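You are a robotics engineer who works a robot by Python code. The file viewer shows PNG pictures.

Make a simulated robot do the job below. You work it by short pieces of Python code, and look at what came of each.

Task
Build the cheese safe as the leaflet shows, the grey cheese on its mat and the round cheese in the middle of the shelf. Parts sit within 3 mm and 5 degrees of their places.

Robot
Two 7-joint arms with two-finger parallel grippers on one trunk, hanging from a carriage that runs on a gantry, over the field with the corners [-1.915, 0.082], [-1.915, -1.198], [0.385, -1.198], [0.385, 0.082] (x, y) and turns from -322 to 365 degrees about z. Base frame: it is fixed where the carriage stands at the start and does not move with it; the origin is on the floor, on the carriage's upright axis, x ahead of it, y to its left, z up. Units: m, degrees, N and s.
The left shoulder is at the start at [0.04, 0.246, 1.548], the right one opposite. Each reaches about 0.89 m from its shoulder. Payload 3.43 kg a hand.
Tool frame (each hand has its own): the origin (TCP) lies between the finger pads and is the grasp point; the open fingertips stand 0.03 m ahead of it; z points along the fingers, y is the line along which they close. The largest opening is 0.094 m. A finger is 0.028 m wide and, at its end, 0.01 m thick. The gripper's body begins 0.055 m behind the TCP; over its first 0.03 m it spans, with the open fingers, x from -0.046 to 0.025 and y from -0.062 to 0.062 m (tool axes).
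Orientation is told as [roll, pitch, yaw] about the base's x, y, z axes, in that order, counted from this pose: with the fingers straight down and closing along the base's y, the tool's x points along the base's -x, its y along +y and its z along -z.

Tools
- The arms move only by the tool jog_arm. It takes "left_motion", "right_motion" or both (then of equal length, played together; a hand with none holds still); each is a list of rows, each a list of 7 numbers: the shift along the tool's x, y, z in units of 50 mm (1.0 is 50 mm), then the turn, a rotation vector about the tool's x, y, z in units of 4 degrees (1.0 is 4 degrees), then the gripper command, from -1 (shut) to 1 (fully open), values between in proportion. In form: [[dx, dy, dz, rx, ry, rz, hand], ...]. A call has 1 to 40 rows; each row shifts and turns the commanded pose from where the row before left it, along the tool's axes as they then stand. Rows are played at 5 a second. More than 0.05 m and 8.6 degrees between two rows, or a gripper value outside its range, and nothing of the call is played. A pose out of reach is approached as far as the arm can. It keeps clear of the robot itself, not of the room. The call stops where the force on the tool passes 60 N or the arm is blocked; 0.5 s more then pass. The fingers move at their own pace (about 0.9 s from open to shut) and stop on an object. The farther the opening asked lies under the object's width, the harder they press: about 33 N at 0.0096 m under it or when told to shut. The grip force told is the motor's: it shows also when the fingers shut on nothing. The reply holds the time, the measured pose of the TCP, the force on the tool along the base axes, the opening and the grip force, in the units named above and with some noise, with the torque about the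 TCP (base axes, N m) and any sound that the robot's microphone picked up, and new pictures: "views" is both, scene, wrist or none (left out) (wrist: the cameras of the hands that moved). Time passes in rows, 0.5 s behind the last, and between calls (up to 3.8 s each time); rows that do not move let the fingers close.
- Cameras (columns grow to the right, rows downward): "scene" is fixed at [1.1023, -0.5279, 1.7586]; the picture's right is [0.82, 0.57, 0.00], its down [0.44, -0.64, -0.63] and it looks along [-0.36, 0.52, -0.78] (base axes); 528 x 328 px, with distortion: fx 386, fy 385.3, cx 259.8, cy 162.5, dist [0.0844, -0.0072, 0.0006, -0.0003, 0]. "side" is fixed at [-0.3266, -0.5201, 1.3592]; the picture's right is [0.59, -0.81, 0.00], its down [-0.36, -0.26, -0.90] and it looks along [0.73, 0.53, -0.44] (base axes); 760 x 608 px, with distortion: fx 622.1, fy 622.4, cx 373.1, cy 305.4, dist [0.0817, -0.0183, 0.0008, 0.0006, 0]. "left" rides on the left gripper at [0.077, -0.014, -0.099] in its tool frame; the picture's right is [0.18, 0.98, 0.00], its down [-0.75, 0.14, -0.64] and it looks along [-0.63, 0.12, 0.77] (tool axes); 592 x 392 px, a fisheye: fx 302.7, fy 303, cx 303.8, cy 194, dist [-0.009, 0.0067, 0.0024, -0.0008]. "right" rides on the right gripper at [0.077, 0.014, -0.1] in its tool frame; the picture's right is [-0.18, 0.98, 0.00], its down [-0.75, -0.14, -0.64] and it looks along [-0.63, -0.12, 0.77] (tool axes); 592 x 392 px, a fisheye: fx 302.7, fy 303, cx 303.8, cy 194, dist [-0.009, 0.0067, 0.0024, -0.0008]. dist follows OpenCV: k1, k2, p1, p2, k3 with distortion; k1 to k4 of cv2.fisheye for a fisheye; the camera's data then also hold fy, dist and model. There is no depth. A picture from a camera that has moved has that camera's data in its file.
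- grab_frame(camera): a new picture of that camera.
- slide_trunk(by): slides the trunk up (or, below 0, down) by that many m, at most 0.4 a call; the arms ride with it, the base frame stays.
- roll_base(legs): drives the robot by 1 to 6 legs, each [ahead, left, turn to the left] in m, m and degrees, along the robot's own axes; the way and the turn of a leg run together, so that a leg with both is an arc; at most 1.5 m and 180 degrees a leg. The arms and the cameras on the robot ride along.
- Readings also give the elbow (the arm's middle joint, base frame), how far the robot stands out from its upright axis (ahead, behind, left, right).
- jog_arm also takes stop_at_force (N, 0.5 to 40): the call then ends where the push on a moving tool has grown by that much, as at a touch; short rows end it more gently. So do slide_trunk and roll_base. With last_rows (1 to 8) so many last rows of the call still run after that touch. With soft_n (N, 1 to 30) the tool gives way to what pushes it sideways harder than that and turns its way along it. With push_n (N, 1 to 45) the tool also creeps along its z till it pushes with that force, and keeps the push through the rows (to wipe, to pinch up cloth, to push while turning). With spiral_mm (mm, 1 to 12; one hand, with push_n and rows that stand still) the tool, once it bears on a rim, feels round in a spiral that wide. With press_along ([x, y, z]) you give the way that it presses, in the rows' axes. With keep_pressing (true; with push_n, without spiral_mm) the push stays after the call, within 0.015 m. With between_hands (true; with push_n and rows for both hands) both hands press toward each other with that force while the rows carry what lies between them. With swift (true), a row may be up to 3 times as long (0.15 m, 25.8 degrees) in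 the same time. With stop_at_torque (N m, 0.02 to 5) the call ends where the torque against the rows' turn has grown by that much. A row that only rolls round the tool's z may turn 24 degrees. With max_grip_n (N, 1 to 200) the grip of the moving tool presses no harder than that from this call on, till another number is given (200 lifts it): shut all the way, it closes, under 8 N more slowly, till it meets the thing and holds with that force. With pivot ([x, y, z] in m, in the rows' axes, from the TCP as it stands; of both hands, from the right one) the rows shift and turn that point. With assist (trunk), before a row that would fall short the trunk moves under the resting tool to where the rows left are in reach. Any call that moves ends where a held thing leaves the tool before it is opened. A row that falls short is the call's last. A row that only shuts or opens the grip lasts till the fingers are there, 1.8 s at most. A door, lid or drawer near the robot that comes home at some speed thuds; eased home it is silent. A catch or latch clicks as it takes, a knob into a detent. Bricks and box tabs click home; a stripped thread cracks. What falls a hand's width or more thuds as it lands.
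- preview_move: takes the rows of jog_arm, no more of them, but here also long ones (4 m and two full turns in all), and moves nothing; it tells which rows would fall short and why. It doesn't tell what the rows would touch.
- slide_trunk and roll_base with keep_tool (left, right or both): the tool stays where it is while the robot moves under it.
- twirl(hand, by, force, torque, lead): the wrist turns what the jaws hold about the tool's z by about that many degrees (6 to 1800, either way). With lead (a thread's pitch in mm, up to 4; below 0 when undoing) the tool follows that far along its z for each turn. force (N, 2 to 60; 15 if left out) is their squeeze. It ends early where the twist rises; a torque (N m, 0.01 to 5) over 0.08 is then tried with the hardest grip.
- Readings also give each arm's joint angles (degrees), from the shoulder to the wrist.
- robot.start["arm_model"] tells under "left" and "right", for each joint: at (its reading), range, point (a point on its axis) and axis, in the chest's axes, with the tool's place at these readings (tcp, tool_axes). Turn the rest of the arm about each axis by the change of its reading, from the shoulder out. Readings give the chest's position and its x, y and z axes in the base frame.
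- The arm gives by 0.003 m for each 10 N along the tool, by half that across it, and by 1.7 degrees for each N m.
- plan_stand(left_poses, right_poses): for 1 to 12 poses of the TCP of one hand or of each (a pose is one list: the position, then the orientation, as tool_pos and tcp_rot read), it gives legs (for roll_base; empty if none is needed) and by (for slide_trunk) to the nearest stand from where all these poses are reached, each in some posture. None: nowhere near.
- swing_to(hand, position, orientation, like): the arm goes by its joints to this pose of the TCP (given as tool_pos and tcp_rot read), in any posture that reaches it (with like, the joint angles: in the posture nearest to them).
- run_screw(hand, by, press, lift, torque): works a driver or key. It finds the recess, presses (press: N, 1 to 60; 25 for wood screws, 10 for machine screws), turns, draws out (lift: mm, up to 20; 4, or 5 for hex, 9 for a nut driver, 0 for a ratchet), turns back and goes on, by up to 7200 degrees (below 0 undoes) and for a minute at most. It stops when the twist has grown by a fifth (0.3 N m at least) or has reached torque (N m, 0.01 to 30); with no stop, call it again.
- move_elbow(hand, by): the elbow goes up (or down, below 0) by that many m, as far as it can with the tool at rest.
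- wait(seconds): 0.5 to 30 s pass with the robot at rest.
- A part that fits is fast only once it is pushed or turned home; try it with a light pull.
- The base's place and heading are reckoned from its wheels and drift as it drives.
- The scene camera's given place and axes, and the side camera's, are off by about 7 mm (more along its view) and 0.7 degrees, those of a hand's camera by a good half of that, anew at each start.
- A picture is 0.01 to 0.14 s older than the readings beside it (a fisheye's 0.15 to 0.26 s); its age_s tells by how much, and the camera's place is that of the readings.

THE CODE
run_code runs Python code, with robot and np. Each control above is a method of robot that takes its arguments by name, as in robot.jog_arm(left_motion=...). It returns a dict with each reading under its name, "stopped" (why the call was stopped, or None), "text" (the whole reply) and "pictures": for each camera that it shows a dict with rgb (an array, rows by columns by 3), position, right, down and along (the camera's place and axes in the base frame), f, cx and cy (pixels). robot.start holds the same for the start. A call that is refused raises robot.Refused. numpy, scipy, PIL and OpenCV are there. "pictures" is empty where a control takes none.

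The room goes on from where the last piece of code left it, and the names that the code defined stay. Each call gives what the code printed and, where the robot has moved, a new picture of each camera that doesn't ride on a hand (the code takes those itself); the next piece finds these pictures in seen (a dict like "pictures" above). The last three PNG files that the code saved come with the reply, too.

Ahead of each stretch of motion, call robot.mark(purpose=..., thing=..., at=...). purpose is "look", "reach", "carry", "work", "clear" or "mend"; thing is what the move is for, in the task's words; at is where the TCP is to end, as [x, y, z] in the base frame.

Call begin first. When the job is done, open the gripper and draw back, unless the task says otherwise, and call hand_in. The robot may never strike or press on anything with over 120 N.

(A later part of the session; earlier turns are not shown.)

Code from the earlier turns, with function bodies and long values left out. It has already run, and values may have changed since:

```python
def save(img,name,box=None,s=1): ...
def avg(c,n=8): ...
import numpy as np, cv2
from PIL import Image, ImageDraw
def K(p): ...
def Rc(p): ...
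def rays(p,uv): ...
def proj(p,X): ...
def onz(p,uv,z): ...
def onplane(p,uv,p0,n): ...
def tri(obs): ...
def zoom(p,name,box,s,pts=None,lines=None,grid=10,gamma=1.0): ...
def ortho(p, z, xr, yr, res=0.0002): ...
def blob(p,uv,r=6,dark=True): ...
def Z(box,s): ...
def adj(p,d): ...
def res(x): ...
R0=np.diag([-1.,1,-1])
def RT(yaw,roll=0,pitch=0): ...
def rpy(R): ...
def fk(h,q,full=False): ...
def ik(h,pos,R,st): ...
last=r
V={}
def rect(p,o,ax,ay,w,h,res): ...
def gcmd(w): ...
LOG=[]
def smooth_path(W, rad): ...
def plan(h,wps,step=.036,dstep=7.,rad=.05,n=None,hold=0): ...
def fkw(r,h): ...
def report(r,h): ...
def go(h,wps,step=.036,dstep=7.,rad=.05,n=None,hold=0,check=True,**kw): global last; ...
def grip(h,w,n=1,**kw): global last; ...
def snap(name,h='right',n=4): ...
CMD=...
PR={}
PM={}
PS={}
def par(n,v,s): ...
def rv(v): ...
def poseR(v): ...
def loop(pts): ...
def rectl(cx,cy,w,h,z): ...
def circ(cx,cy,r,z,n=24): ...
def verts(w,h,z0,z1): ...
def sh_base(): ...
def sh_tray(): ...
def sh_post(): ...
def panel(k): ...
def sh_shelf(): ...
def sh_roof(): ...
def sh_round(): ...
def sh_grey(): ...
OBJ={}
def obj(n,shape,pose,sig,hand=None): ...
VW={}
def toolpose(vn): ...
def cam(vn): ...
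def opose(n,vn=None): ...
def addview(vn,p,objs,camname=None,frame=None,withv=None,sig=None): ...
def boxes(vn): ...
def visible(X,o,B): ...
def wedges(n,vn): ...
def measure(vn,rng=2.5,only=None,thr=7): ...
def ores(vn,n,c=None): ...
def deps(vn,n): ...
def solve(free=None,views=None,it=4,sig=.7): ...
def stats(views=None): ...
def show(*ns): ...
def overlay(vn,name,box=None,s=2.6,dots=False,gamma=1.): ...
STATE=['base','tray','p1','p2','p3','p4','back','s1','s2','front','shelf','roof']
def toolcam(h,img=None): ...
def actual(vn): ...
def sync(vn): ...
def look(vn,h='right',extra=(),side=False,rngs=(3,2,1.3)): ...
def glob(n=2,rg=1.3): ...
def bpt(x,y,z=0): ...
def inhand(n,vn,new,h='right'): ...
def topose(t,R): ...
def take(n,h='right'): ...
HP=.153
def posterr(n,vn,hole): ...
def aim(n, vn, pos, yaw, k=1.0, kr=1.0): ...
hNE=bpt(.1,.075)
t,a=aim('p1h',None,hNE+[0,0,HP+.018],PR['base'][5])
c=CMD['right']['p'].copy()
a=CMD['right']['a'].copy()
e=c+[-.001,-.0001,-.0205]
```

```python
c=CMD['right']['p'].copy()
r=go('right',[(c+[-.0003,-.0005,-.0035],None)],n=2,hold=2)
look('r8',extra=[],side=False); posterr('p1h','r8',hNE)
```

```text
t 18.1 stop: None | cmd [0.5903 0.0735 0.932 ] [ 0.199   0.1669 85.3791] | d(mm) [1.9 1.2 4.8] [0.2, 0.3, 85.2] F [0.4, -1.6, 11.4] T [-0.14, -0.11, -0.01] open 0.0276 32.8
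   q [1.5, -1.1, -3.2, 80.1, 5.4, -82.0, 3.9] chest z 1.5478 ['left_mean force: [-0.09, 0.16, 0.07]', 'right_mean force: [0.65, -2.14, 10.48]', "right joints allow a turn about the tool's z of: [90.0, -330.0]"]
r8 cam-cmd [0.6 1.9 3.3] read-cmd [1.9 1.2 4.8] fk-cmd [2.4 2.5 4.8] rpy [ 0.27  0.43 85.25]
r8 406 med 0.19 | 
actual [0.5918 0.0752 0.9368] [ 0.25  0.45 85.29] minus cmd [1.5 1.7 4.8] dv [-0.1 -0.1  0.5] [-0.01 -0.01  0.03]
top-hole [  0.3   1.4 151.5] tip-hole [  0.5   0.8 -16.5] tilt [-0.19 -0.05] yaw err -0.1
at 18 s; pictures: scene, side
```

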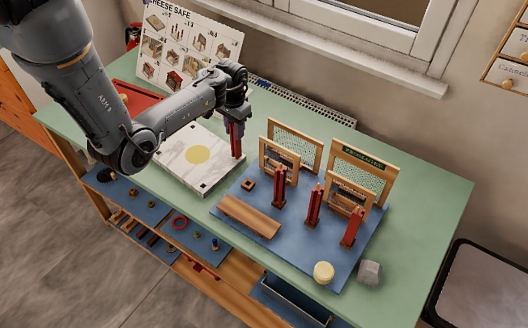

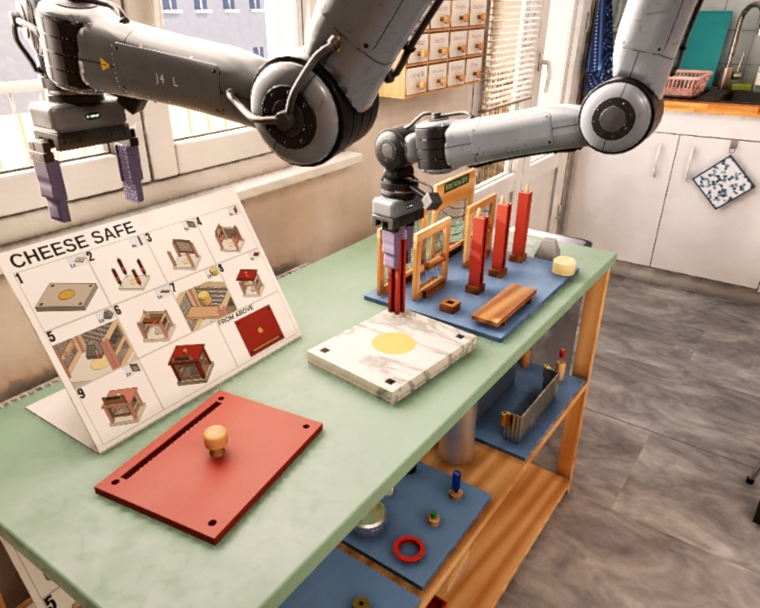

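```python
PR['d_post'][3]=PM['d_post'][3]=.151
vs=['r4','r5','r6','r4s','r5s','r6s']
for i in range(3):
    for v in vs: measure(v,1.5,only=['p1h'])
    solve(['d_post','p1h'],vs)
show('d_post','p1h'); HP=PR['d_post'][3]; posterr('p1h','r8',hNE)
ims=[]
for v in('r4s','r6s','r7s'):
    overlay(v,'t.png',(380,280,415,325),14); ims.append(Image.open('t.png').copy())
im=Image.new('RGB',(1470,630)); [im.paste(x,(490*i,0)) for i,x in enumerate(ims)]; im.save('a.png')
zoom(V['r8'],'b.png',(270,50,330,95),20,grid=0,gamma=.7)
import os; os.remove('t.png')
```

```text
d_post [0.0234 0.0093 0.0057 0.1521] +- [0.0001 0.0001 0.0001 0.0002]
p1h [ -0.0004   0.0003   0.0215  -0.2617  -0.2554 -90.5107] +- [0.0002 0.0001 0.0003 0.0359 0.0829 0.1972]
top-hole [  0.3   0.9 152. ] tip-hole [  0.2   0.4 -15.2] tilt [-0.19  0.01] yaw err 0.13
at 18 s; pictures: a.png, b.png
```

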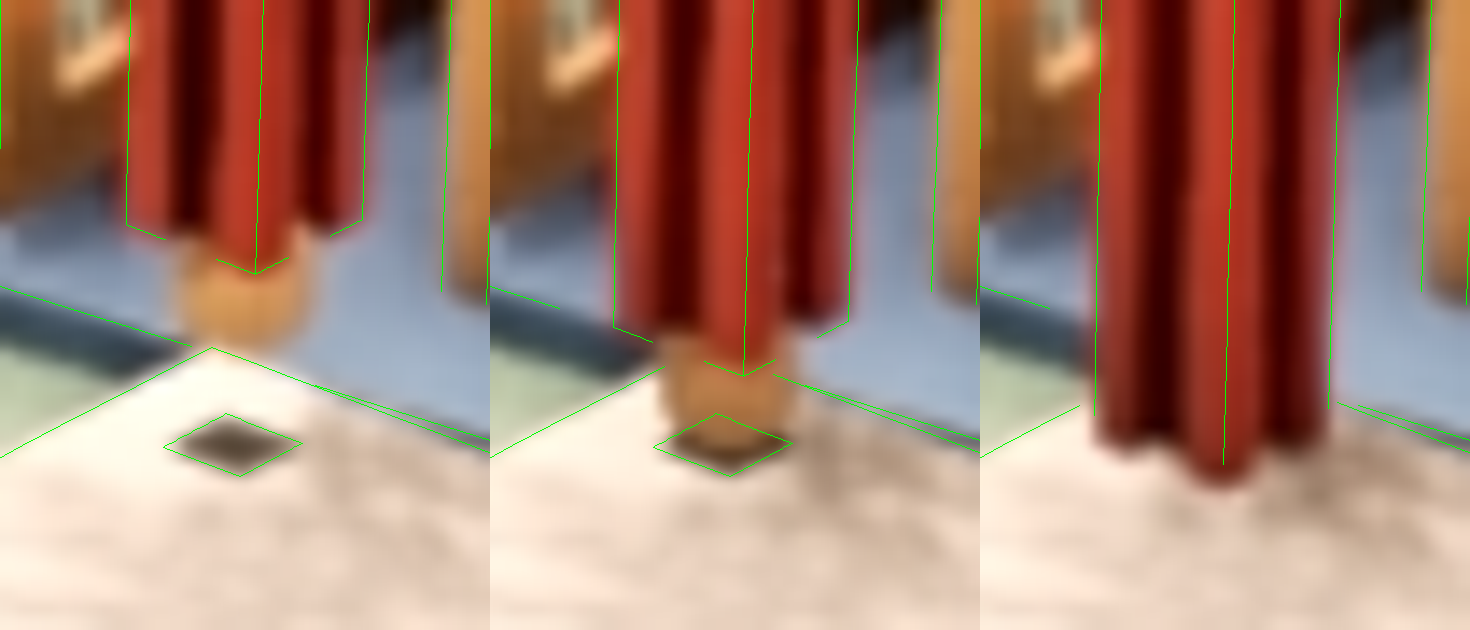

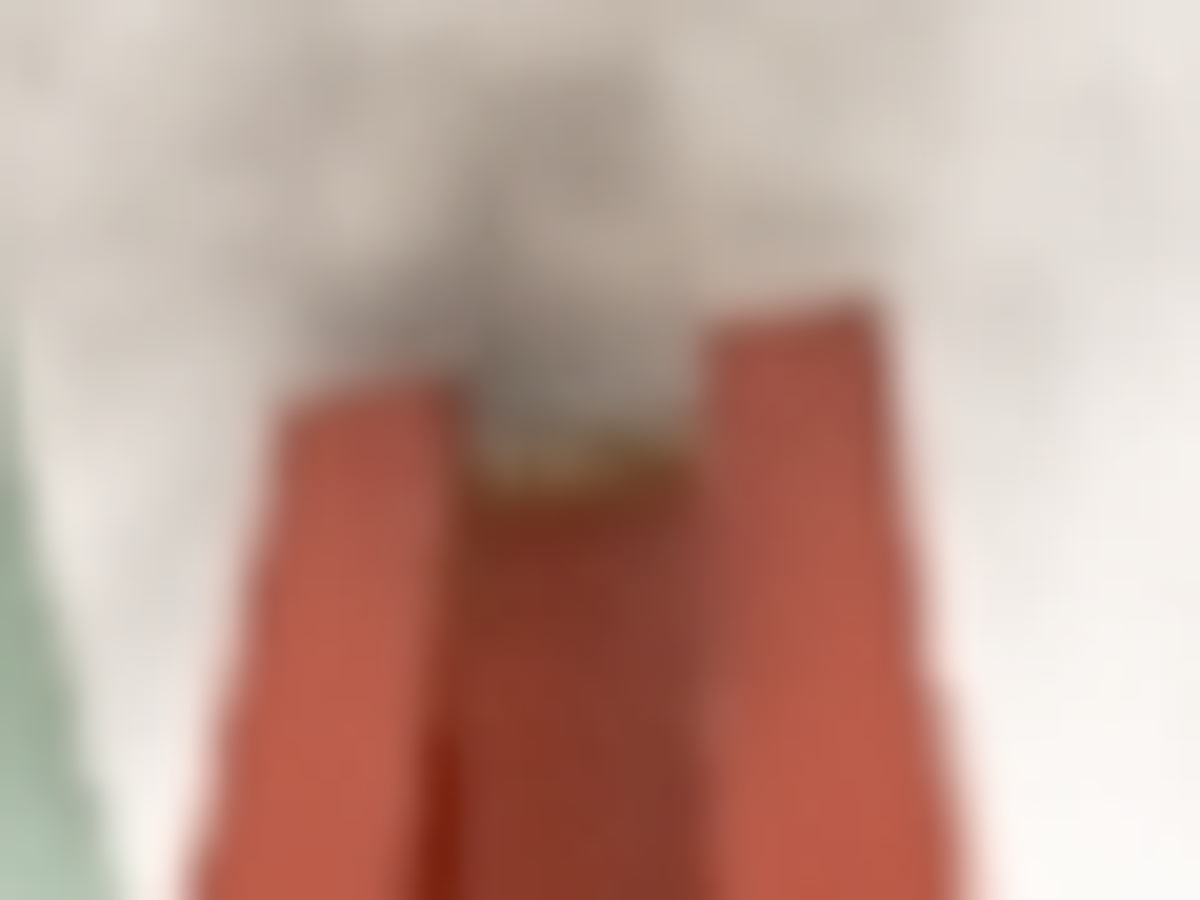

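```python
HP=.152; PR['d_post'][3]=PM['d_post'][3]=.152; PS['d_post'][3]=.0003
CMD['right']['p']=CMD['right']['p']+[.001,.0002,-.0003]; CMD['right']['a']=CMD['right']['a']+[.15,.15,-.05]
def leave(n,new,vn):
    t,R=opose(n,vn); obj(new,OBJ[n][0],topose(t,R),[.002,.002,.001,1,1,2]); STATE.remove(n); STATE.append(new)
def multi(h,segs,**kw):
    # segs: list of dict(wps=..., other plan args); played as one call
    global last
    keep=dict(CMD[h]); rows=[]
    for s in segs:
        rr,E=plan(h,**s); rows+=rr; CMD[h]={'p':E[:3].copy(),'a':E[3:6].copy(),'g':float(E[6])}
    try:
        t=robot.preview_move(**{h+'_motion':rows})['text']
        if 'every row is in reach' not in t: raise RuntimeError(t)
        r=robot.jog_arm(**{h+'_motion':rows},**kw)
    except Exception: CMD[h]=keep; raise
    last=r; LOG.append((h,dict(CMD[h]),{k:v for k,v in r.items() if k!='pictures'})); report(r,h); return r
def L(x): return [round(float(v),4) for v in x]
leave('p1h','NE','r8'); t,_=actual('r8'); t=t+[0,-.0003,-.0005]
robot.mark(purpose='clear',thing='first post',at=L([t[0],t[1],1.03]))
multi('right',[dict(wps=[(t,None)],n=1),dict(wps=[(t,None,.05)],n=1)])
g=PR['p2'][:3]+[0,0,-.02]; print(PR['p2'])
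robot.mark(purpose='reach',thing='second post',at=L(g))
go('right',[([t[0],t[1],1.04],None),([g[0],g[1],1.04],90.3),(g,90.3,.042)],rad=.025,hold=2)
look('r9',extra=['p2','NE'],side=True); posterr('NE','r9',hNE); overlay('r9','a.png',(0,0,592,300),2.7)
```

```text
t 19.0 stop: None | cmd [0.5918 0.0749 0.9363] [ 0.349   0.3169 85.3291] | d(mm) [ 0.5 -0.2  0.5] [0.2, 0.3, 85.2] F [-0.1, -0.8, -0.6] T [-0.03, 0.02, 0.01] open 0.0496 0.1
   q [1.5, -1.1, -3.2, 80.2, 5.4, -82.0, 3.9] chest z 1.5476 ["right joints allow a turn about the tool's z of: [90.0, -330.0]"]
[ 0.7942  0.0063  0.9613  0.2981 -0.6111 90.4499]
t 22.3 stop: None | cmd [0.7942 0.0063 0.9413] [ 0.   0.  90.3] | d(mm) [ 1.1 -0.5  2.1] [-0.1, 0.0, 90.2] F [-0.7, -0.7, -0.3] T [-0.01, -0.01, 0.03] open 0.0424 0.0
   q [-3.4, -1.4, 29.5, 86.7, -2.5, -83.0, -26.0] chest z 1.5477 ['left_mean force: [0.29, 0.3, 0.26]', 'right_mean force: [0.26, 0.25, 0.08]', "right joints allow a turn about the tool's z of: [160.0, -260.0]"]
r9 cam-cmd [1.1 0.6 1.1] read-cmd [ 1.1 -0.5  2.1] fk-cmd [ 2.6 -0.2  1.6] rpy [-0.19  0.02 90.32]
r9 394 med 0.15 | r9s 884 med 0.12 | 
actual [0.7948 0.0058 0.9424] [-0.1   0.02 90.34] minus cmd [ 0.7 -0.5  1.1] dv [-1.  -0.5 -0.5] [0.   0.1  0.02]
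p2 [ 0.7936  0.006   0.9617  0.1564 -0.6428 89.7553] +- [0.0002 0.0003 0.0004 0.138  0.0665 0.3052]
NE [ 0.5912  0.0742  0.9585  0.1701  0.0937 -5.0239] +- [0.0004 0.0003 0.0004 0.1638 0.2161 0.5328]
top-hole [ -0.1   0.1 152.2] tip-hole [ -0.4   0.6 -14.8] tilt [0.17 0.09] yaw err 0.32
at 22 s; pictures: scene, side, a.png
```

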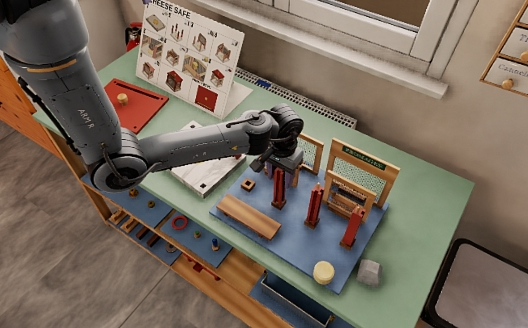

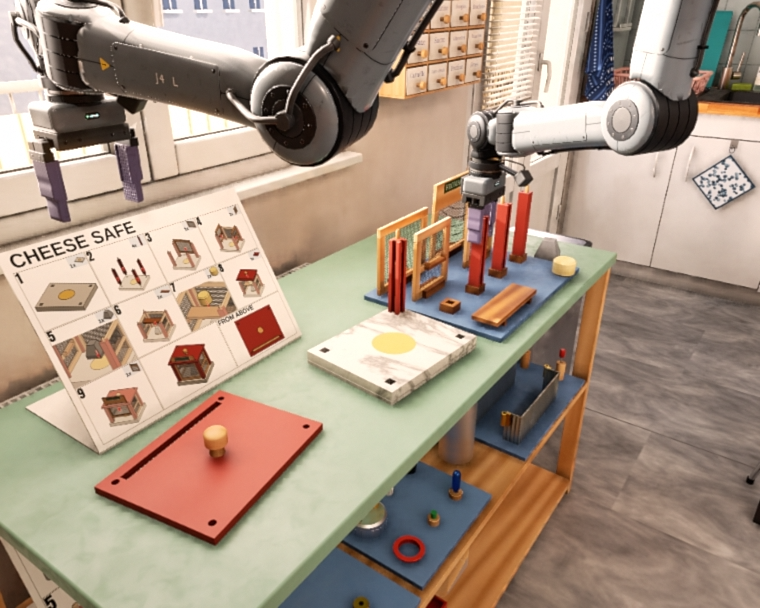

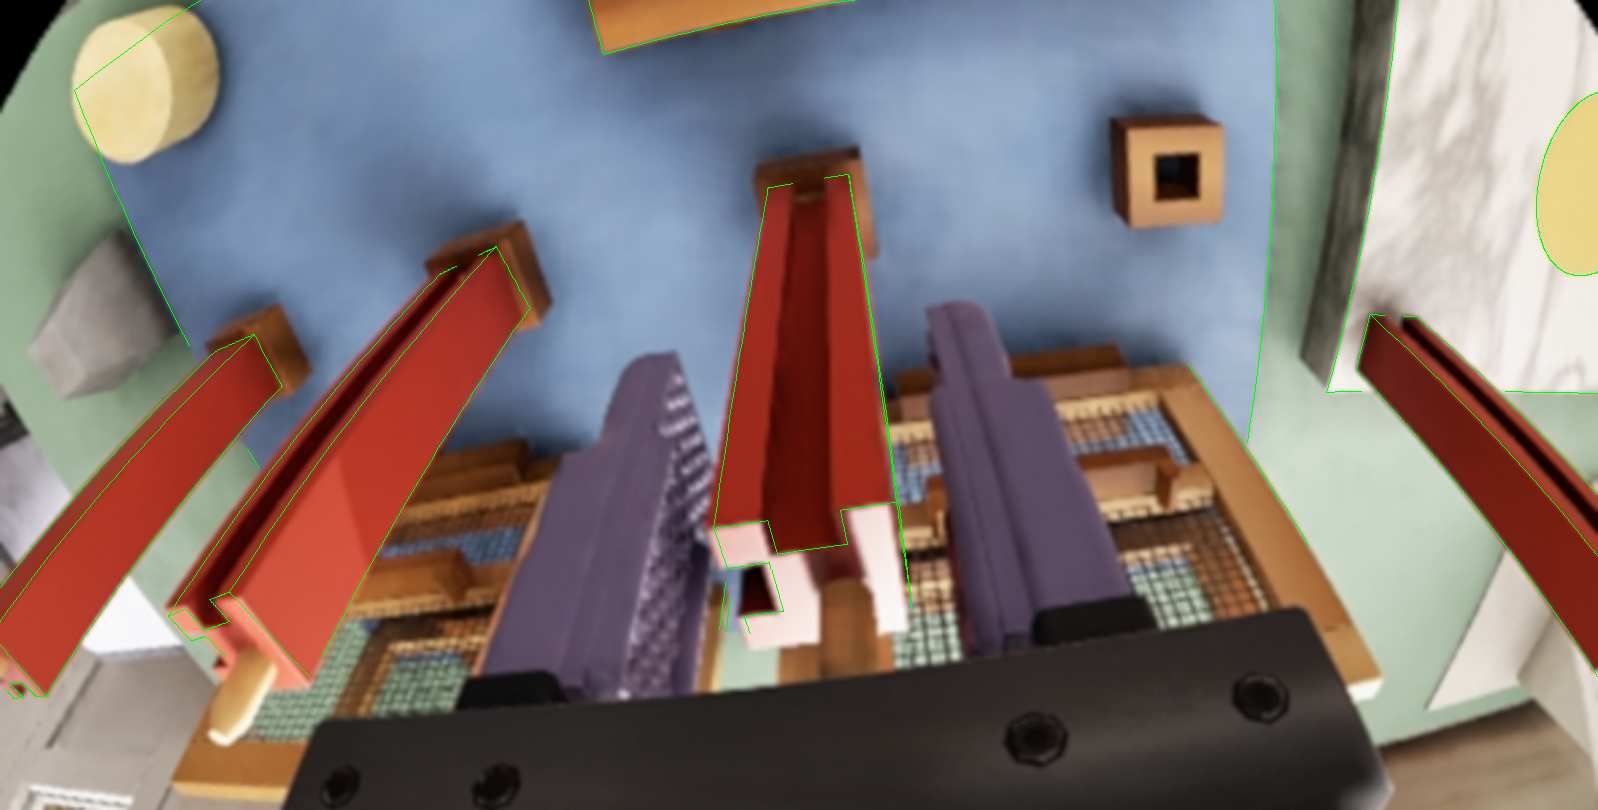

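```python
c=CMD['right']['p'].copy(); g=c+[-.0008,.0003,0]
multi('right',[dict(wps=[(g,[0,0,90.1],.034)],n=1),dict(wps=[(g,None,0)],n=1)])
take('p2'); PR['p2h'][1]=PM['p2h'][1]=.0003; PR['p2h'][3]=PM['p2h'][3]=-.28; PR['p2h'][5]=PM['p2h'][5]=-.4
hNW=bpt(-.1,.075); by=PR['base'][5]
t,a=aim('p2h',None,hNW+[0,0,HP+.021],by+90)
robot.mark(purpose='carry',thing='second post',at=L(t-[0,0,.021]))
top=g[2]+.045
go('right',[([g[0],g[1],g[2]+.025],None),([g[0],g[1],top],None),([.56,.005,top],87),([t[0],t[1],top],a),(t,a)],step=.03,rad=.03,hold=4)
look('r10',extra=['p2h'],side=True); posterr('p2h','r10',hNW); overlay('r10','a.png',(0,0,592,300),2.7); overlay('r10s','b.png',(295,305,355,365),14)
```

```text
t 23.2 stop: None | cmd [0.7934 0.0066 0.9413] [ 0.   0.  90.1] | d(mm) [1.2 0.8 0.6] [-0.1, 0.0, 90.2] F [0.5, -0.3, 0.2] T [-0.01, -0.01, 0.03] open 0.0275 32.7
   q [-3.5, -1.5, 29.2, 86.8, -2.4, -83.0, -25.9] chest z 1.5477 ["right joints allow a turn about the tool's z of: [160.0, -260.0]"]
in hand [-0.0006 -0.0002  0.0205 -0.6431 -0.1553 -0.3447]
t 25.7 stop: stopped in row 10 (right hand): the held thing left the tool; the commanded pose is now the measured one | cmd [0.3925 0.0933 0.9589] [ 0.28    0.1553 85.0516] | d(mm) [187.3 -85.9  26.2] [-0.2, -0.3, 87.4] F [0.3, 0.2, -0.5] T [0.01, -0.01, 0.02] open 0.0 23.2
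   q [-11.1, 1.9, -9.1, 100.6, 10.2, -89.2, 3.0] chest z 1.5477 ["right joints allow a turn about the tool's z of: [230.0, -250.0]", 'stopped in row 10 (right hand): the held thing left the tool; the commanded pose is now the measured one']
r10 cam-cmd [185.4 -85.4  25.7] read-cmd [187.3 -85.9  26.2] fk-cmd [186.8 -86.3  25.1] rpy [-0.16 -0.26 87.5 ]
r10 459 med 0.17 | r10s 844 med 0.12 | 
actual [0.5784 0.0079 0.9848] [-0.28 -0.3  87.48] minus cmd [185.9 -85.5  26. ] dv [-0.6  0.4  0.3] [ 0.03 -0.12 -0.02]
p2h [-0.0006  0.0002  0.0215 -0.4652  0.1941 -0.5845] +- [0.0011 0.0008 0.0009 0.4904 0.5804 1.2609]
top-hole [185.8 -85.6 200. ] tip-hole [188.  -85.4  33. ] tilt [ 0.07 -0.75] yaw err 2.24
at 26 s; pictures: scene, side, a.png, b.png
```

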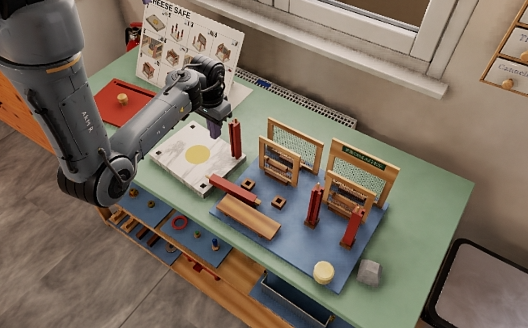

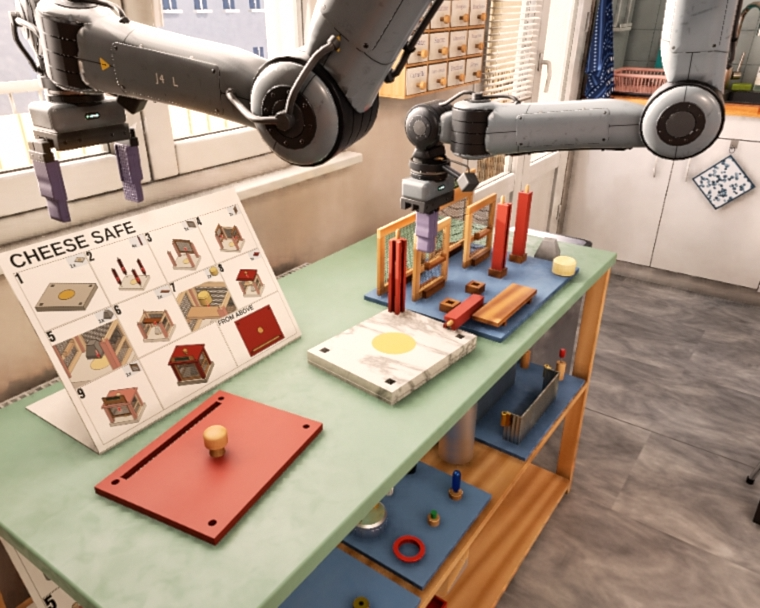

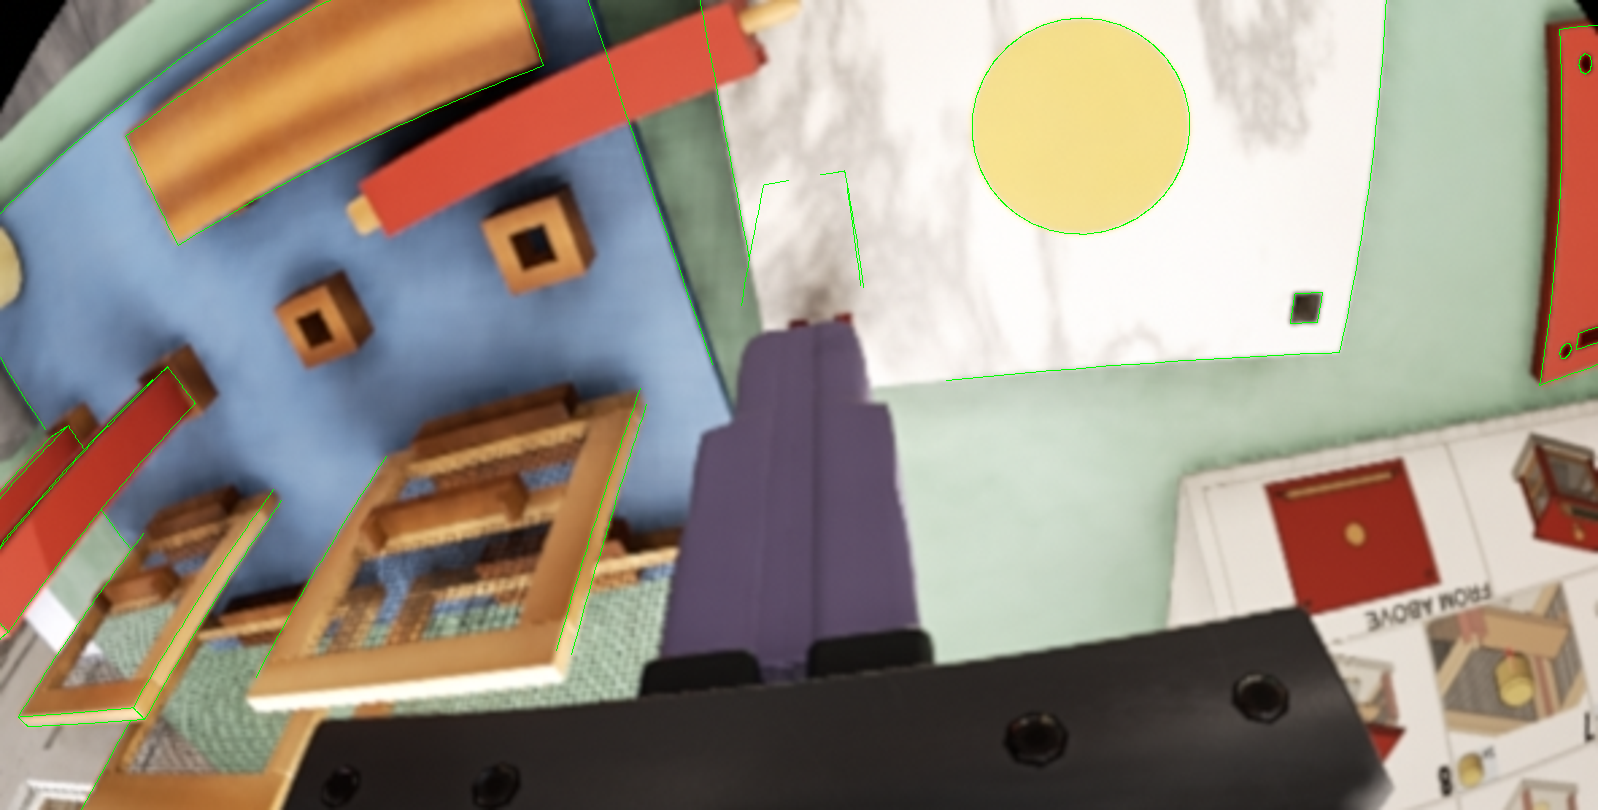

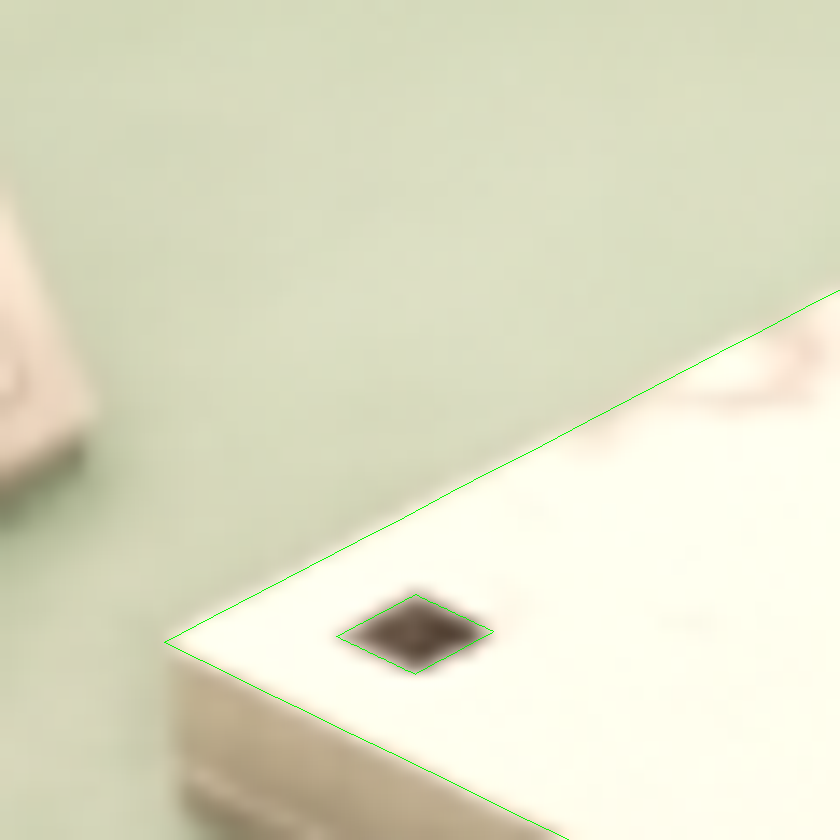

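```python
print(last['text'])
STATE.remove('p2h')
for v in('r10','r10s'): VW[v]['objs'].remove('p2h'); VW[v]['obs'].pop('p2h',None)
CMD['right']={'p':g.copy(),'a':np.array([0,0,90.1]),'g':-1.}
rows,_=plan('right',[([g[0],g[1],g[2]+.025],None),([g[0],g[1],top],None),([.56,.005,top],87),([t[0],t[1],top],a),(t,a)],step=.03,rad=.03)
print(np.round(np.array(rows[:11])*[50,50,50,4,4,4,1],1))
tt,aa=actual('r10'); CMD['right']={'p':tt.copy(),'a':aa.copy(),'g':-1.}
addview('r10c',avg('scene'),STATE,'scene',withv='r10')
zoom(V['r10'],'a.png',(100,0,320,130),7); zoom(cam('r10s'),'b.png',(425,280,515,345),16); zoom(cam('r10c'),'c.png',(195,160,285,225),16)
```

```text
clock: 25.7
left_tool_pos: [0.1067, 0.2217, 1.1393]
left_tcp_rot: [0.0, 0.0, 91.2]
left_ft_force: [-0.3, 0.5, -0.5]
left_wrist_torque: [0.03, 0.01, -0.01]
left_opening: 0.0938
left_grip_force: 0.0
left_joint angles: [30.3, -2.3, 10.8, 74.3, -28.6, -105.6, 19.4]
left_elbow: [0.1379, -0.1294, 1.2711]
right_tool_pos: [0.5798, 0.0074, 0.9851]
right_tcp_rot: [-0.2, -0.3, 87.4]
right_ft_force: [0.3, 0.2, -0.5]
right_wrist_torque: [0.01, -0.01, 0.02]
right_opening: 0.0
right_grip_force: 23.2
right_joint angles: [-11.1, 1.9, -9.1, 100.6, 10.2, -89.2, 3.0]
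right_elbow: [0.6299, -0.3475, 1.2097]
right joints allow a turn about the tool's z of: [230.0, -250.0]
trunk travel left (down, up): [-0.781, 0.0]
robot x, y, heading: [0.3773, -0.3605, 91.2]
stands out: [0.636, 0.094, 0.335, 0.308]
chest position: [0.3784, -0.3602, 1.5477]
chest axes: [[-0.0217, 0.9998, -0.0001], [-0.9998, -0.0217, 0.0], [0.0, 0.0001, 1.0]]
stopped in row 10 (right hand): the held thing left the tool; the commanded pose is now the measured one
[[ -0.   -0.   -9.9   0.    0.    0.   -1. ]
 [  0.    0.  -19.9   0.    0.    0.   -1. ]
 [  0.1  20.6 -14.8   0.    0.    0.3  -1. ]
 [  0.3  29.8  -0.3   0.    0.    0.4  -1. ]
 [  0.5  29.8   0.    0.    0.    0.4  -1. ]
 [  0.7  29.8   0.    0.    0.    0.4  -1. ]
 [  0.9  29.8   0.    0.    0.    0.4  -1. ]
 [  1.1  29.8   0.    0.    0.    0.4  -1. ]
 [  1.3  29.8   0.    0.    0.    0.4  -1. ]
 [ -1.3  29.7   0.   -0.    0.    0.4  -1. ]
 [ -8.4  28.5   0.   -0.    0.    0.3  -1. ]]
at 26 s; pictures: a.png, b.png, c.png
```

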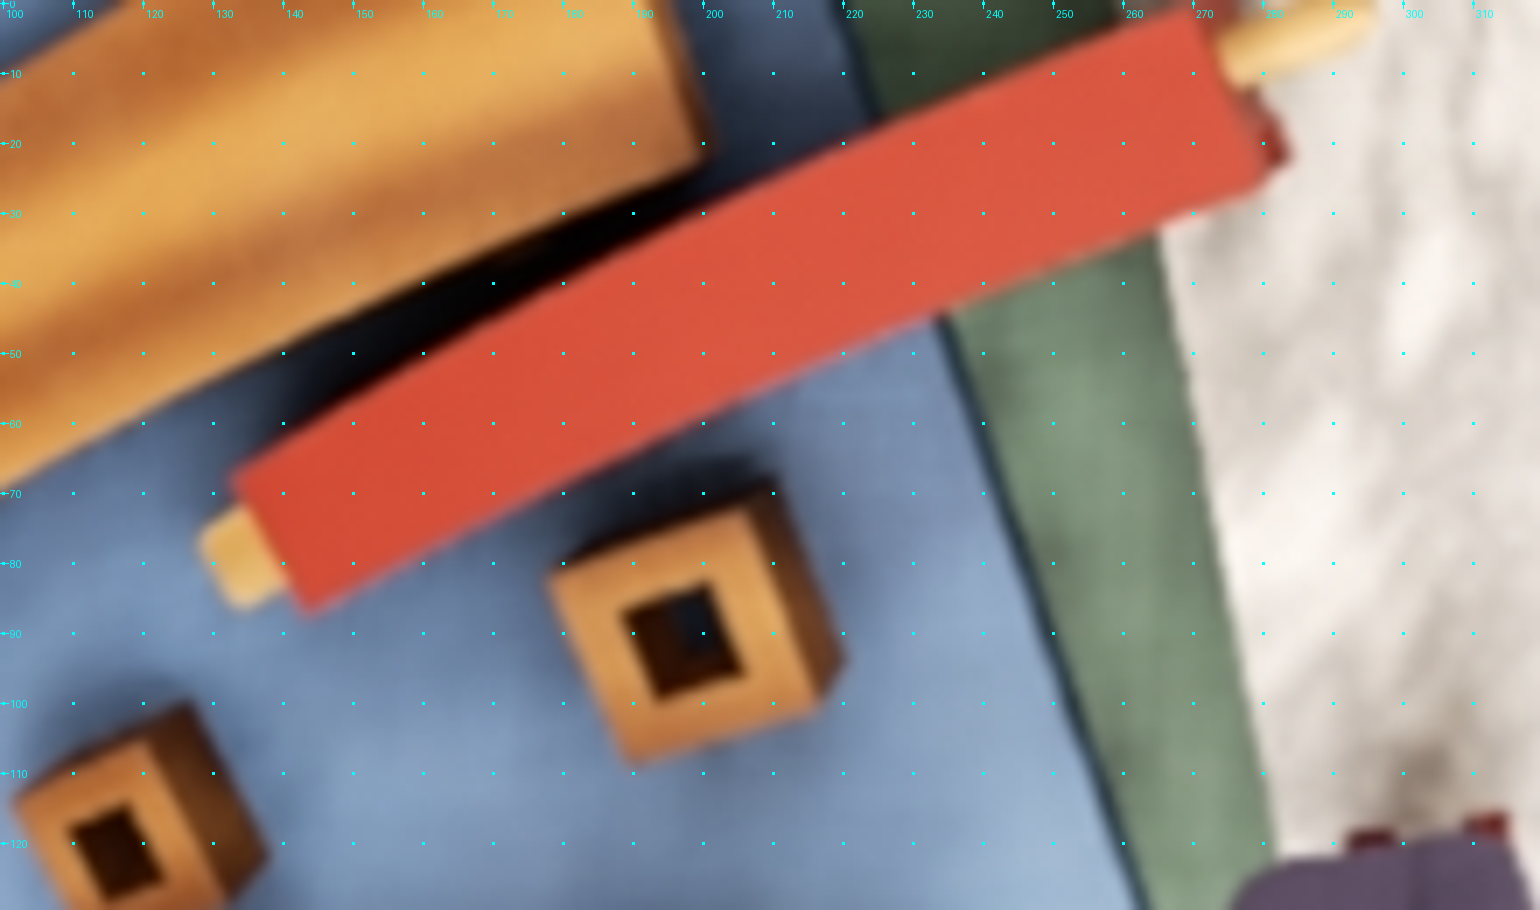

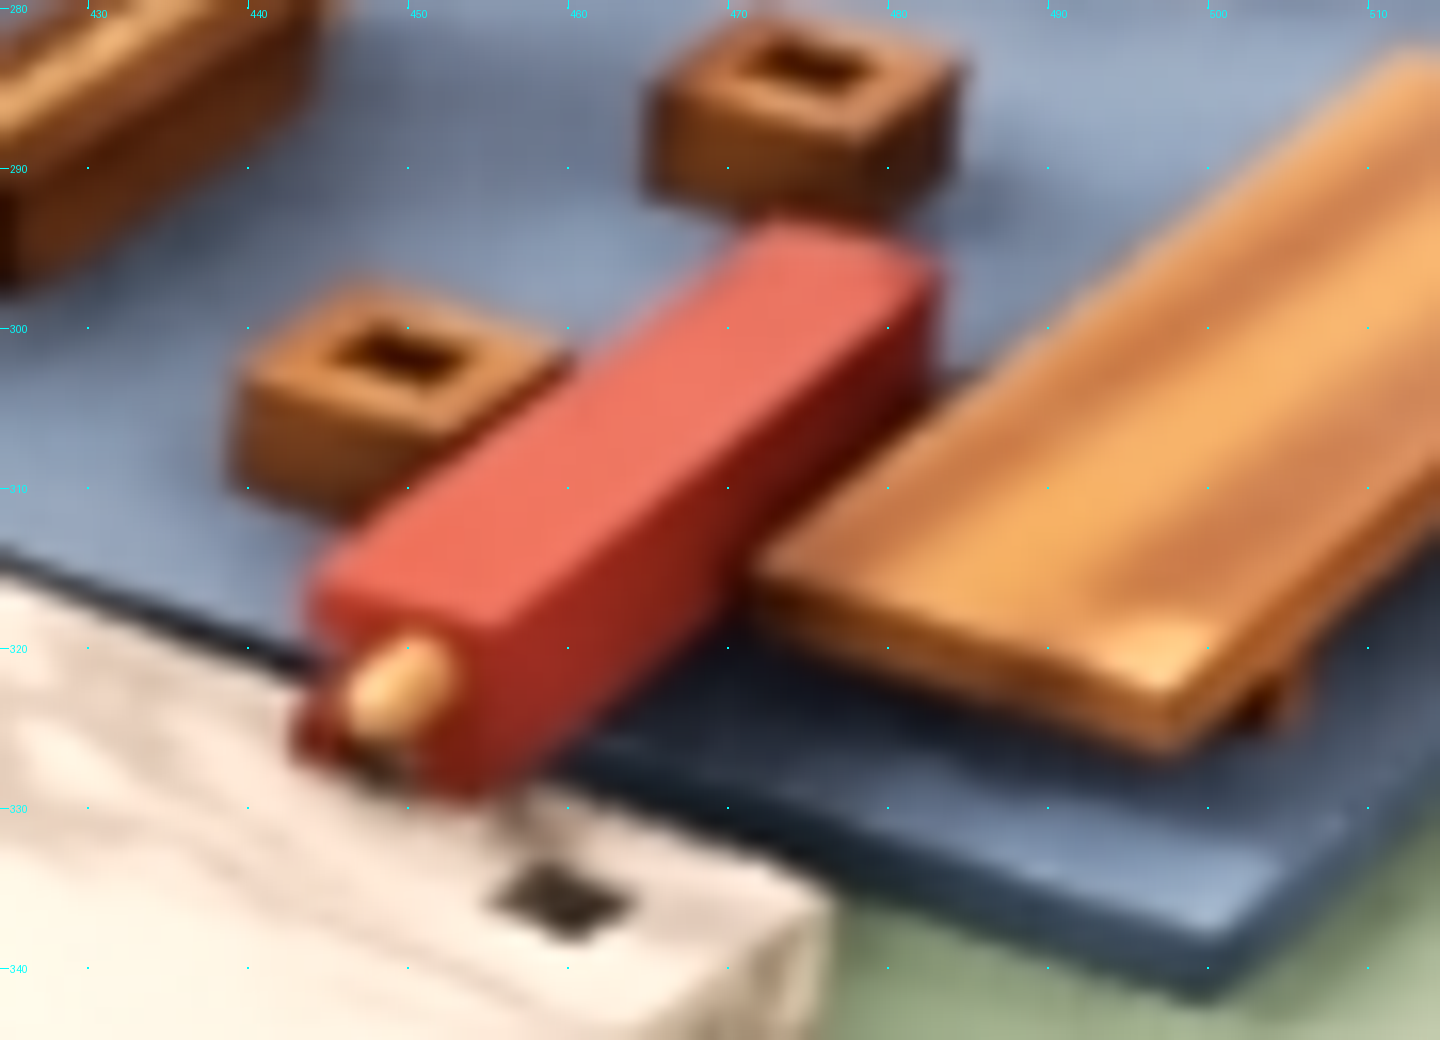

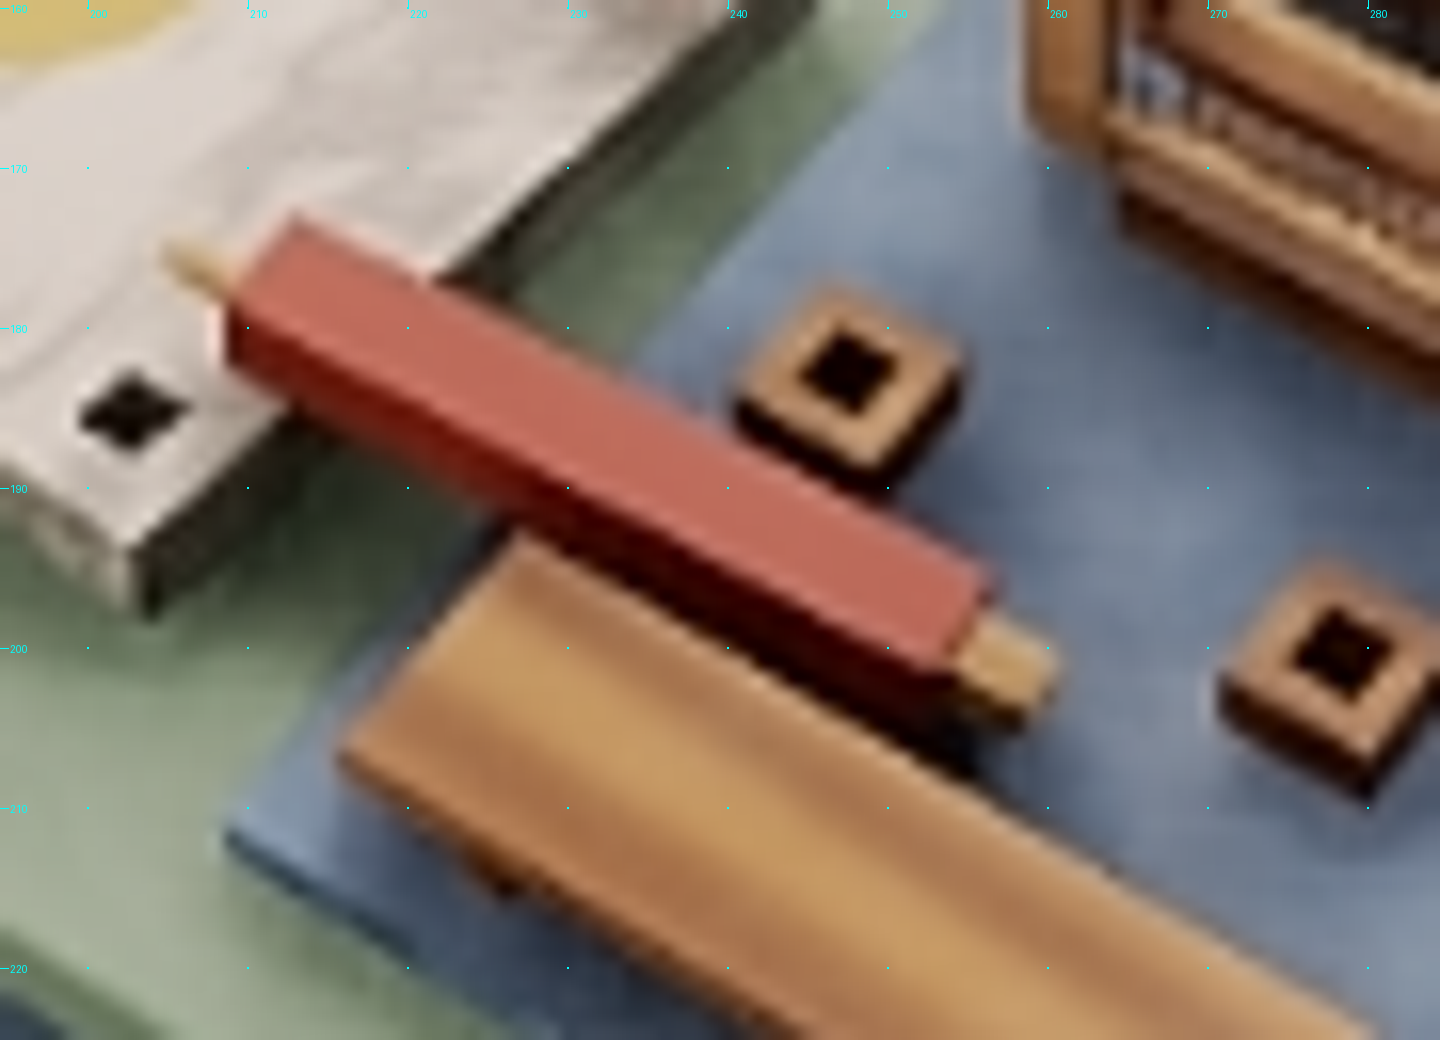

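```python
f=Z((100,0),7); f2=Z((425,280),16); f3=Z((195,160),16)
A1=tri([(cam('r10'),f(1262,185)),(cam('r10s'),f2(305,588)),(cam('r10c'),f3(295,212))]); B1=tri([(cam('r10'),f(310,615)),(cam('r10s'),f2(770,215)),(cam('r10c'),f3(1000,580))]); print(A1,B1)
z=A1[0]-B1[0]; print(np.linalg.norm(z)); z/=np.linalg.norm(z); x=np.cross([0,0,1],z); x/=np.linalg.norm(x); y=np.cross(z,x); R=np.c_[x,y,z]; print(R)
obj('p2l','post',topose(A1[0]-R@[-.012,.012,0],R),[.003,.003,.003,3,3,3]); STATE.append('p2l')
vs=['r10','r10s','r10c']
for v in vs: VW[v]['objs'].append('p2l')
for rg in(2,1.5,1.2):
    for v in vs: measure(v,rg)
    solve(['p2l','v_r10'],vs)
show('p2l'); print(opose('p2l'))
for n in('base','tray','shelf','NE','s1','p3'):
    print(n,[round(float(np.median(abs(ores(v,n)))),2) for v in vs if n in VW[v]['obs']])
tp,Rp=opose('p2l')
# tool in the post's frame: 50 degrees off the post's axis, closing along the post's x
al=np.radians(49); tz=np.array([0,-np.sin(al),-np.cos(al)]); ty=np.array([-1.,0,0]); Rtp=np.c_[np.cross(ty,tz),ty,tz]
ttp=np.array([0,.010,-.026])
Rg=Rp@Rtp; tg=tp+Rp@ttp; print(tg,rpy(Rg))
for nm,q in dict(tipA=(.014,0,.03),tipB=(-.014,0,.03),edge=(.015,0,.012),edge2=(.015,0,0),cam=(.077,.014,-.1),body=(.025,0,-.055),out=(-.014,-.035,.03)).items(): print(nm,tg+Rg@q)
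print('base edge',bpt(.122,-.06),bpt(.122,0))
hSE=bpt(.1,-.075); Rs=rv([0,0,np.radians(by-90)]); Rf=Rs@Rtp; tf=hSE+[0,0,HP]+Rs@ttp; print(tf,rpy(Rf))
stn=np.array([.3783,-.3602,1.5477,91.25])
for t_,R_ in((tg,Rg),(tf,Rf),(tf+[0,0,.06],Rf)): print(ik('right',t_,R_,stn))
overlay('r10','a.png',(100,0,320,130),7); overlay('r10s','b.png',(425,280,515,345),12)
```

```text
(array([ 0.5869, -0.0345,  0.8308]), [0.5, 0.3, 0.5]) (array([ 0.7361, -0.0182,  0.8163]), [0.7, 1.0, 0.7])
0.15085801570301666
[[ 0.1085  0.0958 -0.9895]
 [-0.9941  0.0105 -0.108 ]
 [ 0.      0.9953  0.0964]]
p2l [  0.5864  -0.0467   0.8205   8.8218 -83.4519 -84.4833] +- [0.0002 0.0002 0.0005 0.172  0.262  0.5031]
(array([ 0.5864, -0.0467,  0.8205]), array([[ 0.1042,  0.1063, -0.9889],
       [-0.9945,  0.0022, -0.1045],
       [-0.009 ,  0.9943,  0.106 ]]))
base [0.08, 0.1, 0.07]
tray [0.11, 0.27, 0.1]
shelf [0.61, 0.34, 0.34]
NE [0.11, 0.15]
s1 [0.2, 0.22, 0.1]
p3 [0.79, 0.24, 0.3]
[ 0.6131 -0.0439  0.8276] [  0.6278 -34.915    5.6202]
tipA [ 0.6188 -0.043   0.795 ]
tipB [ 0.6416 -0.0408  0.8111]
edge [ 0.6077 -0.0443  0.8092]
edge2 [ 0.6009 -0.0451  0.8191]
cam [ 0.492  -0.0429  0.8657]
body [ 0.5615 -0.0496  0.8584]
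out [ 0.6453 -0.0756  0.8107]
base edge [ 0.6007 -0.0623  0.8063] [ 0.6063 -0.0026  0.8063]
[ 0.5873 -0.0762  0.9323] [-0.     49.     -5.3488]
(array([ 10.9866,  18.7545, -65.3411,  62.0828,   6.8099, -79.1648, 139.8147]), np.float64(0.00019537734983200958))
(array([   5.8275,  -21.    ,   46.3764,   77.3694,   70.2306, -110.7592,  -19.8086]), np.float64(0.0004050589897950909))
(array([  -0.0781,  -21.    ,   34.6714,   88.5882,   68.6782, -113.    ,   -8.1264]), np.float64(37.15516305651395))
at 26 s; pictures: a.png, b.png
```

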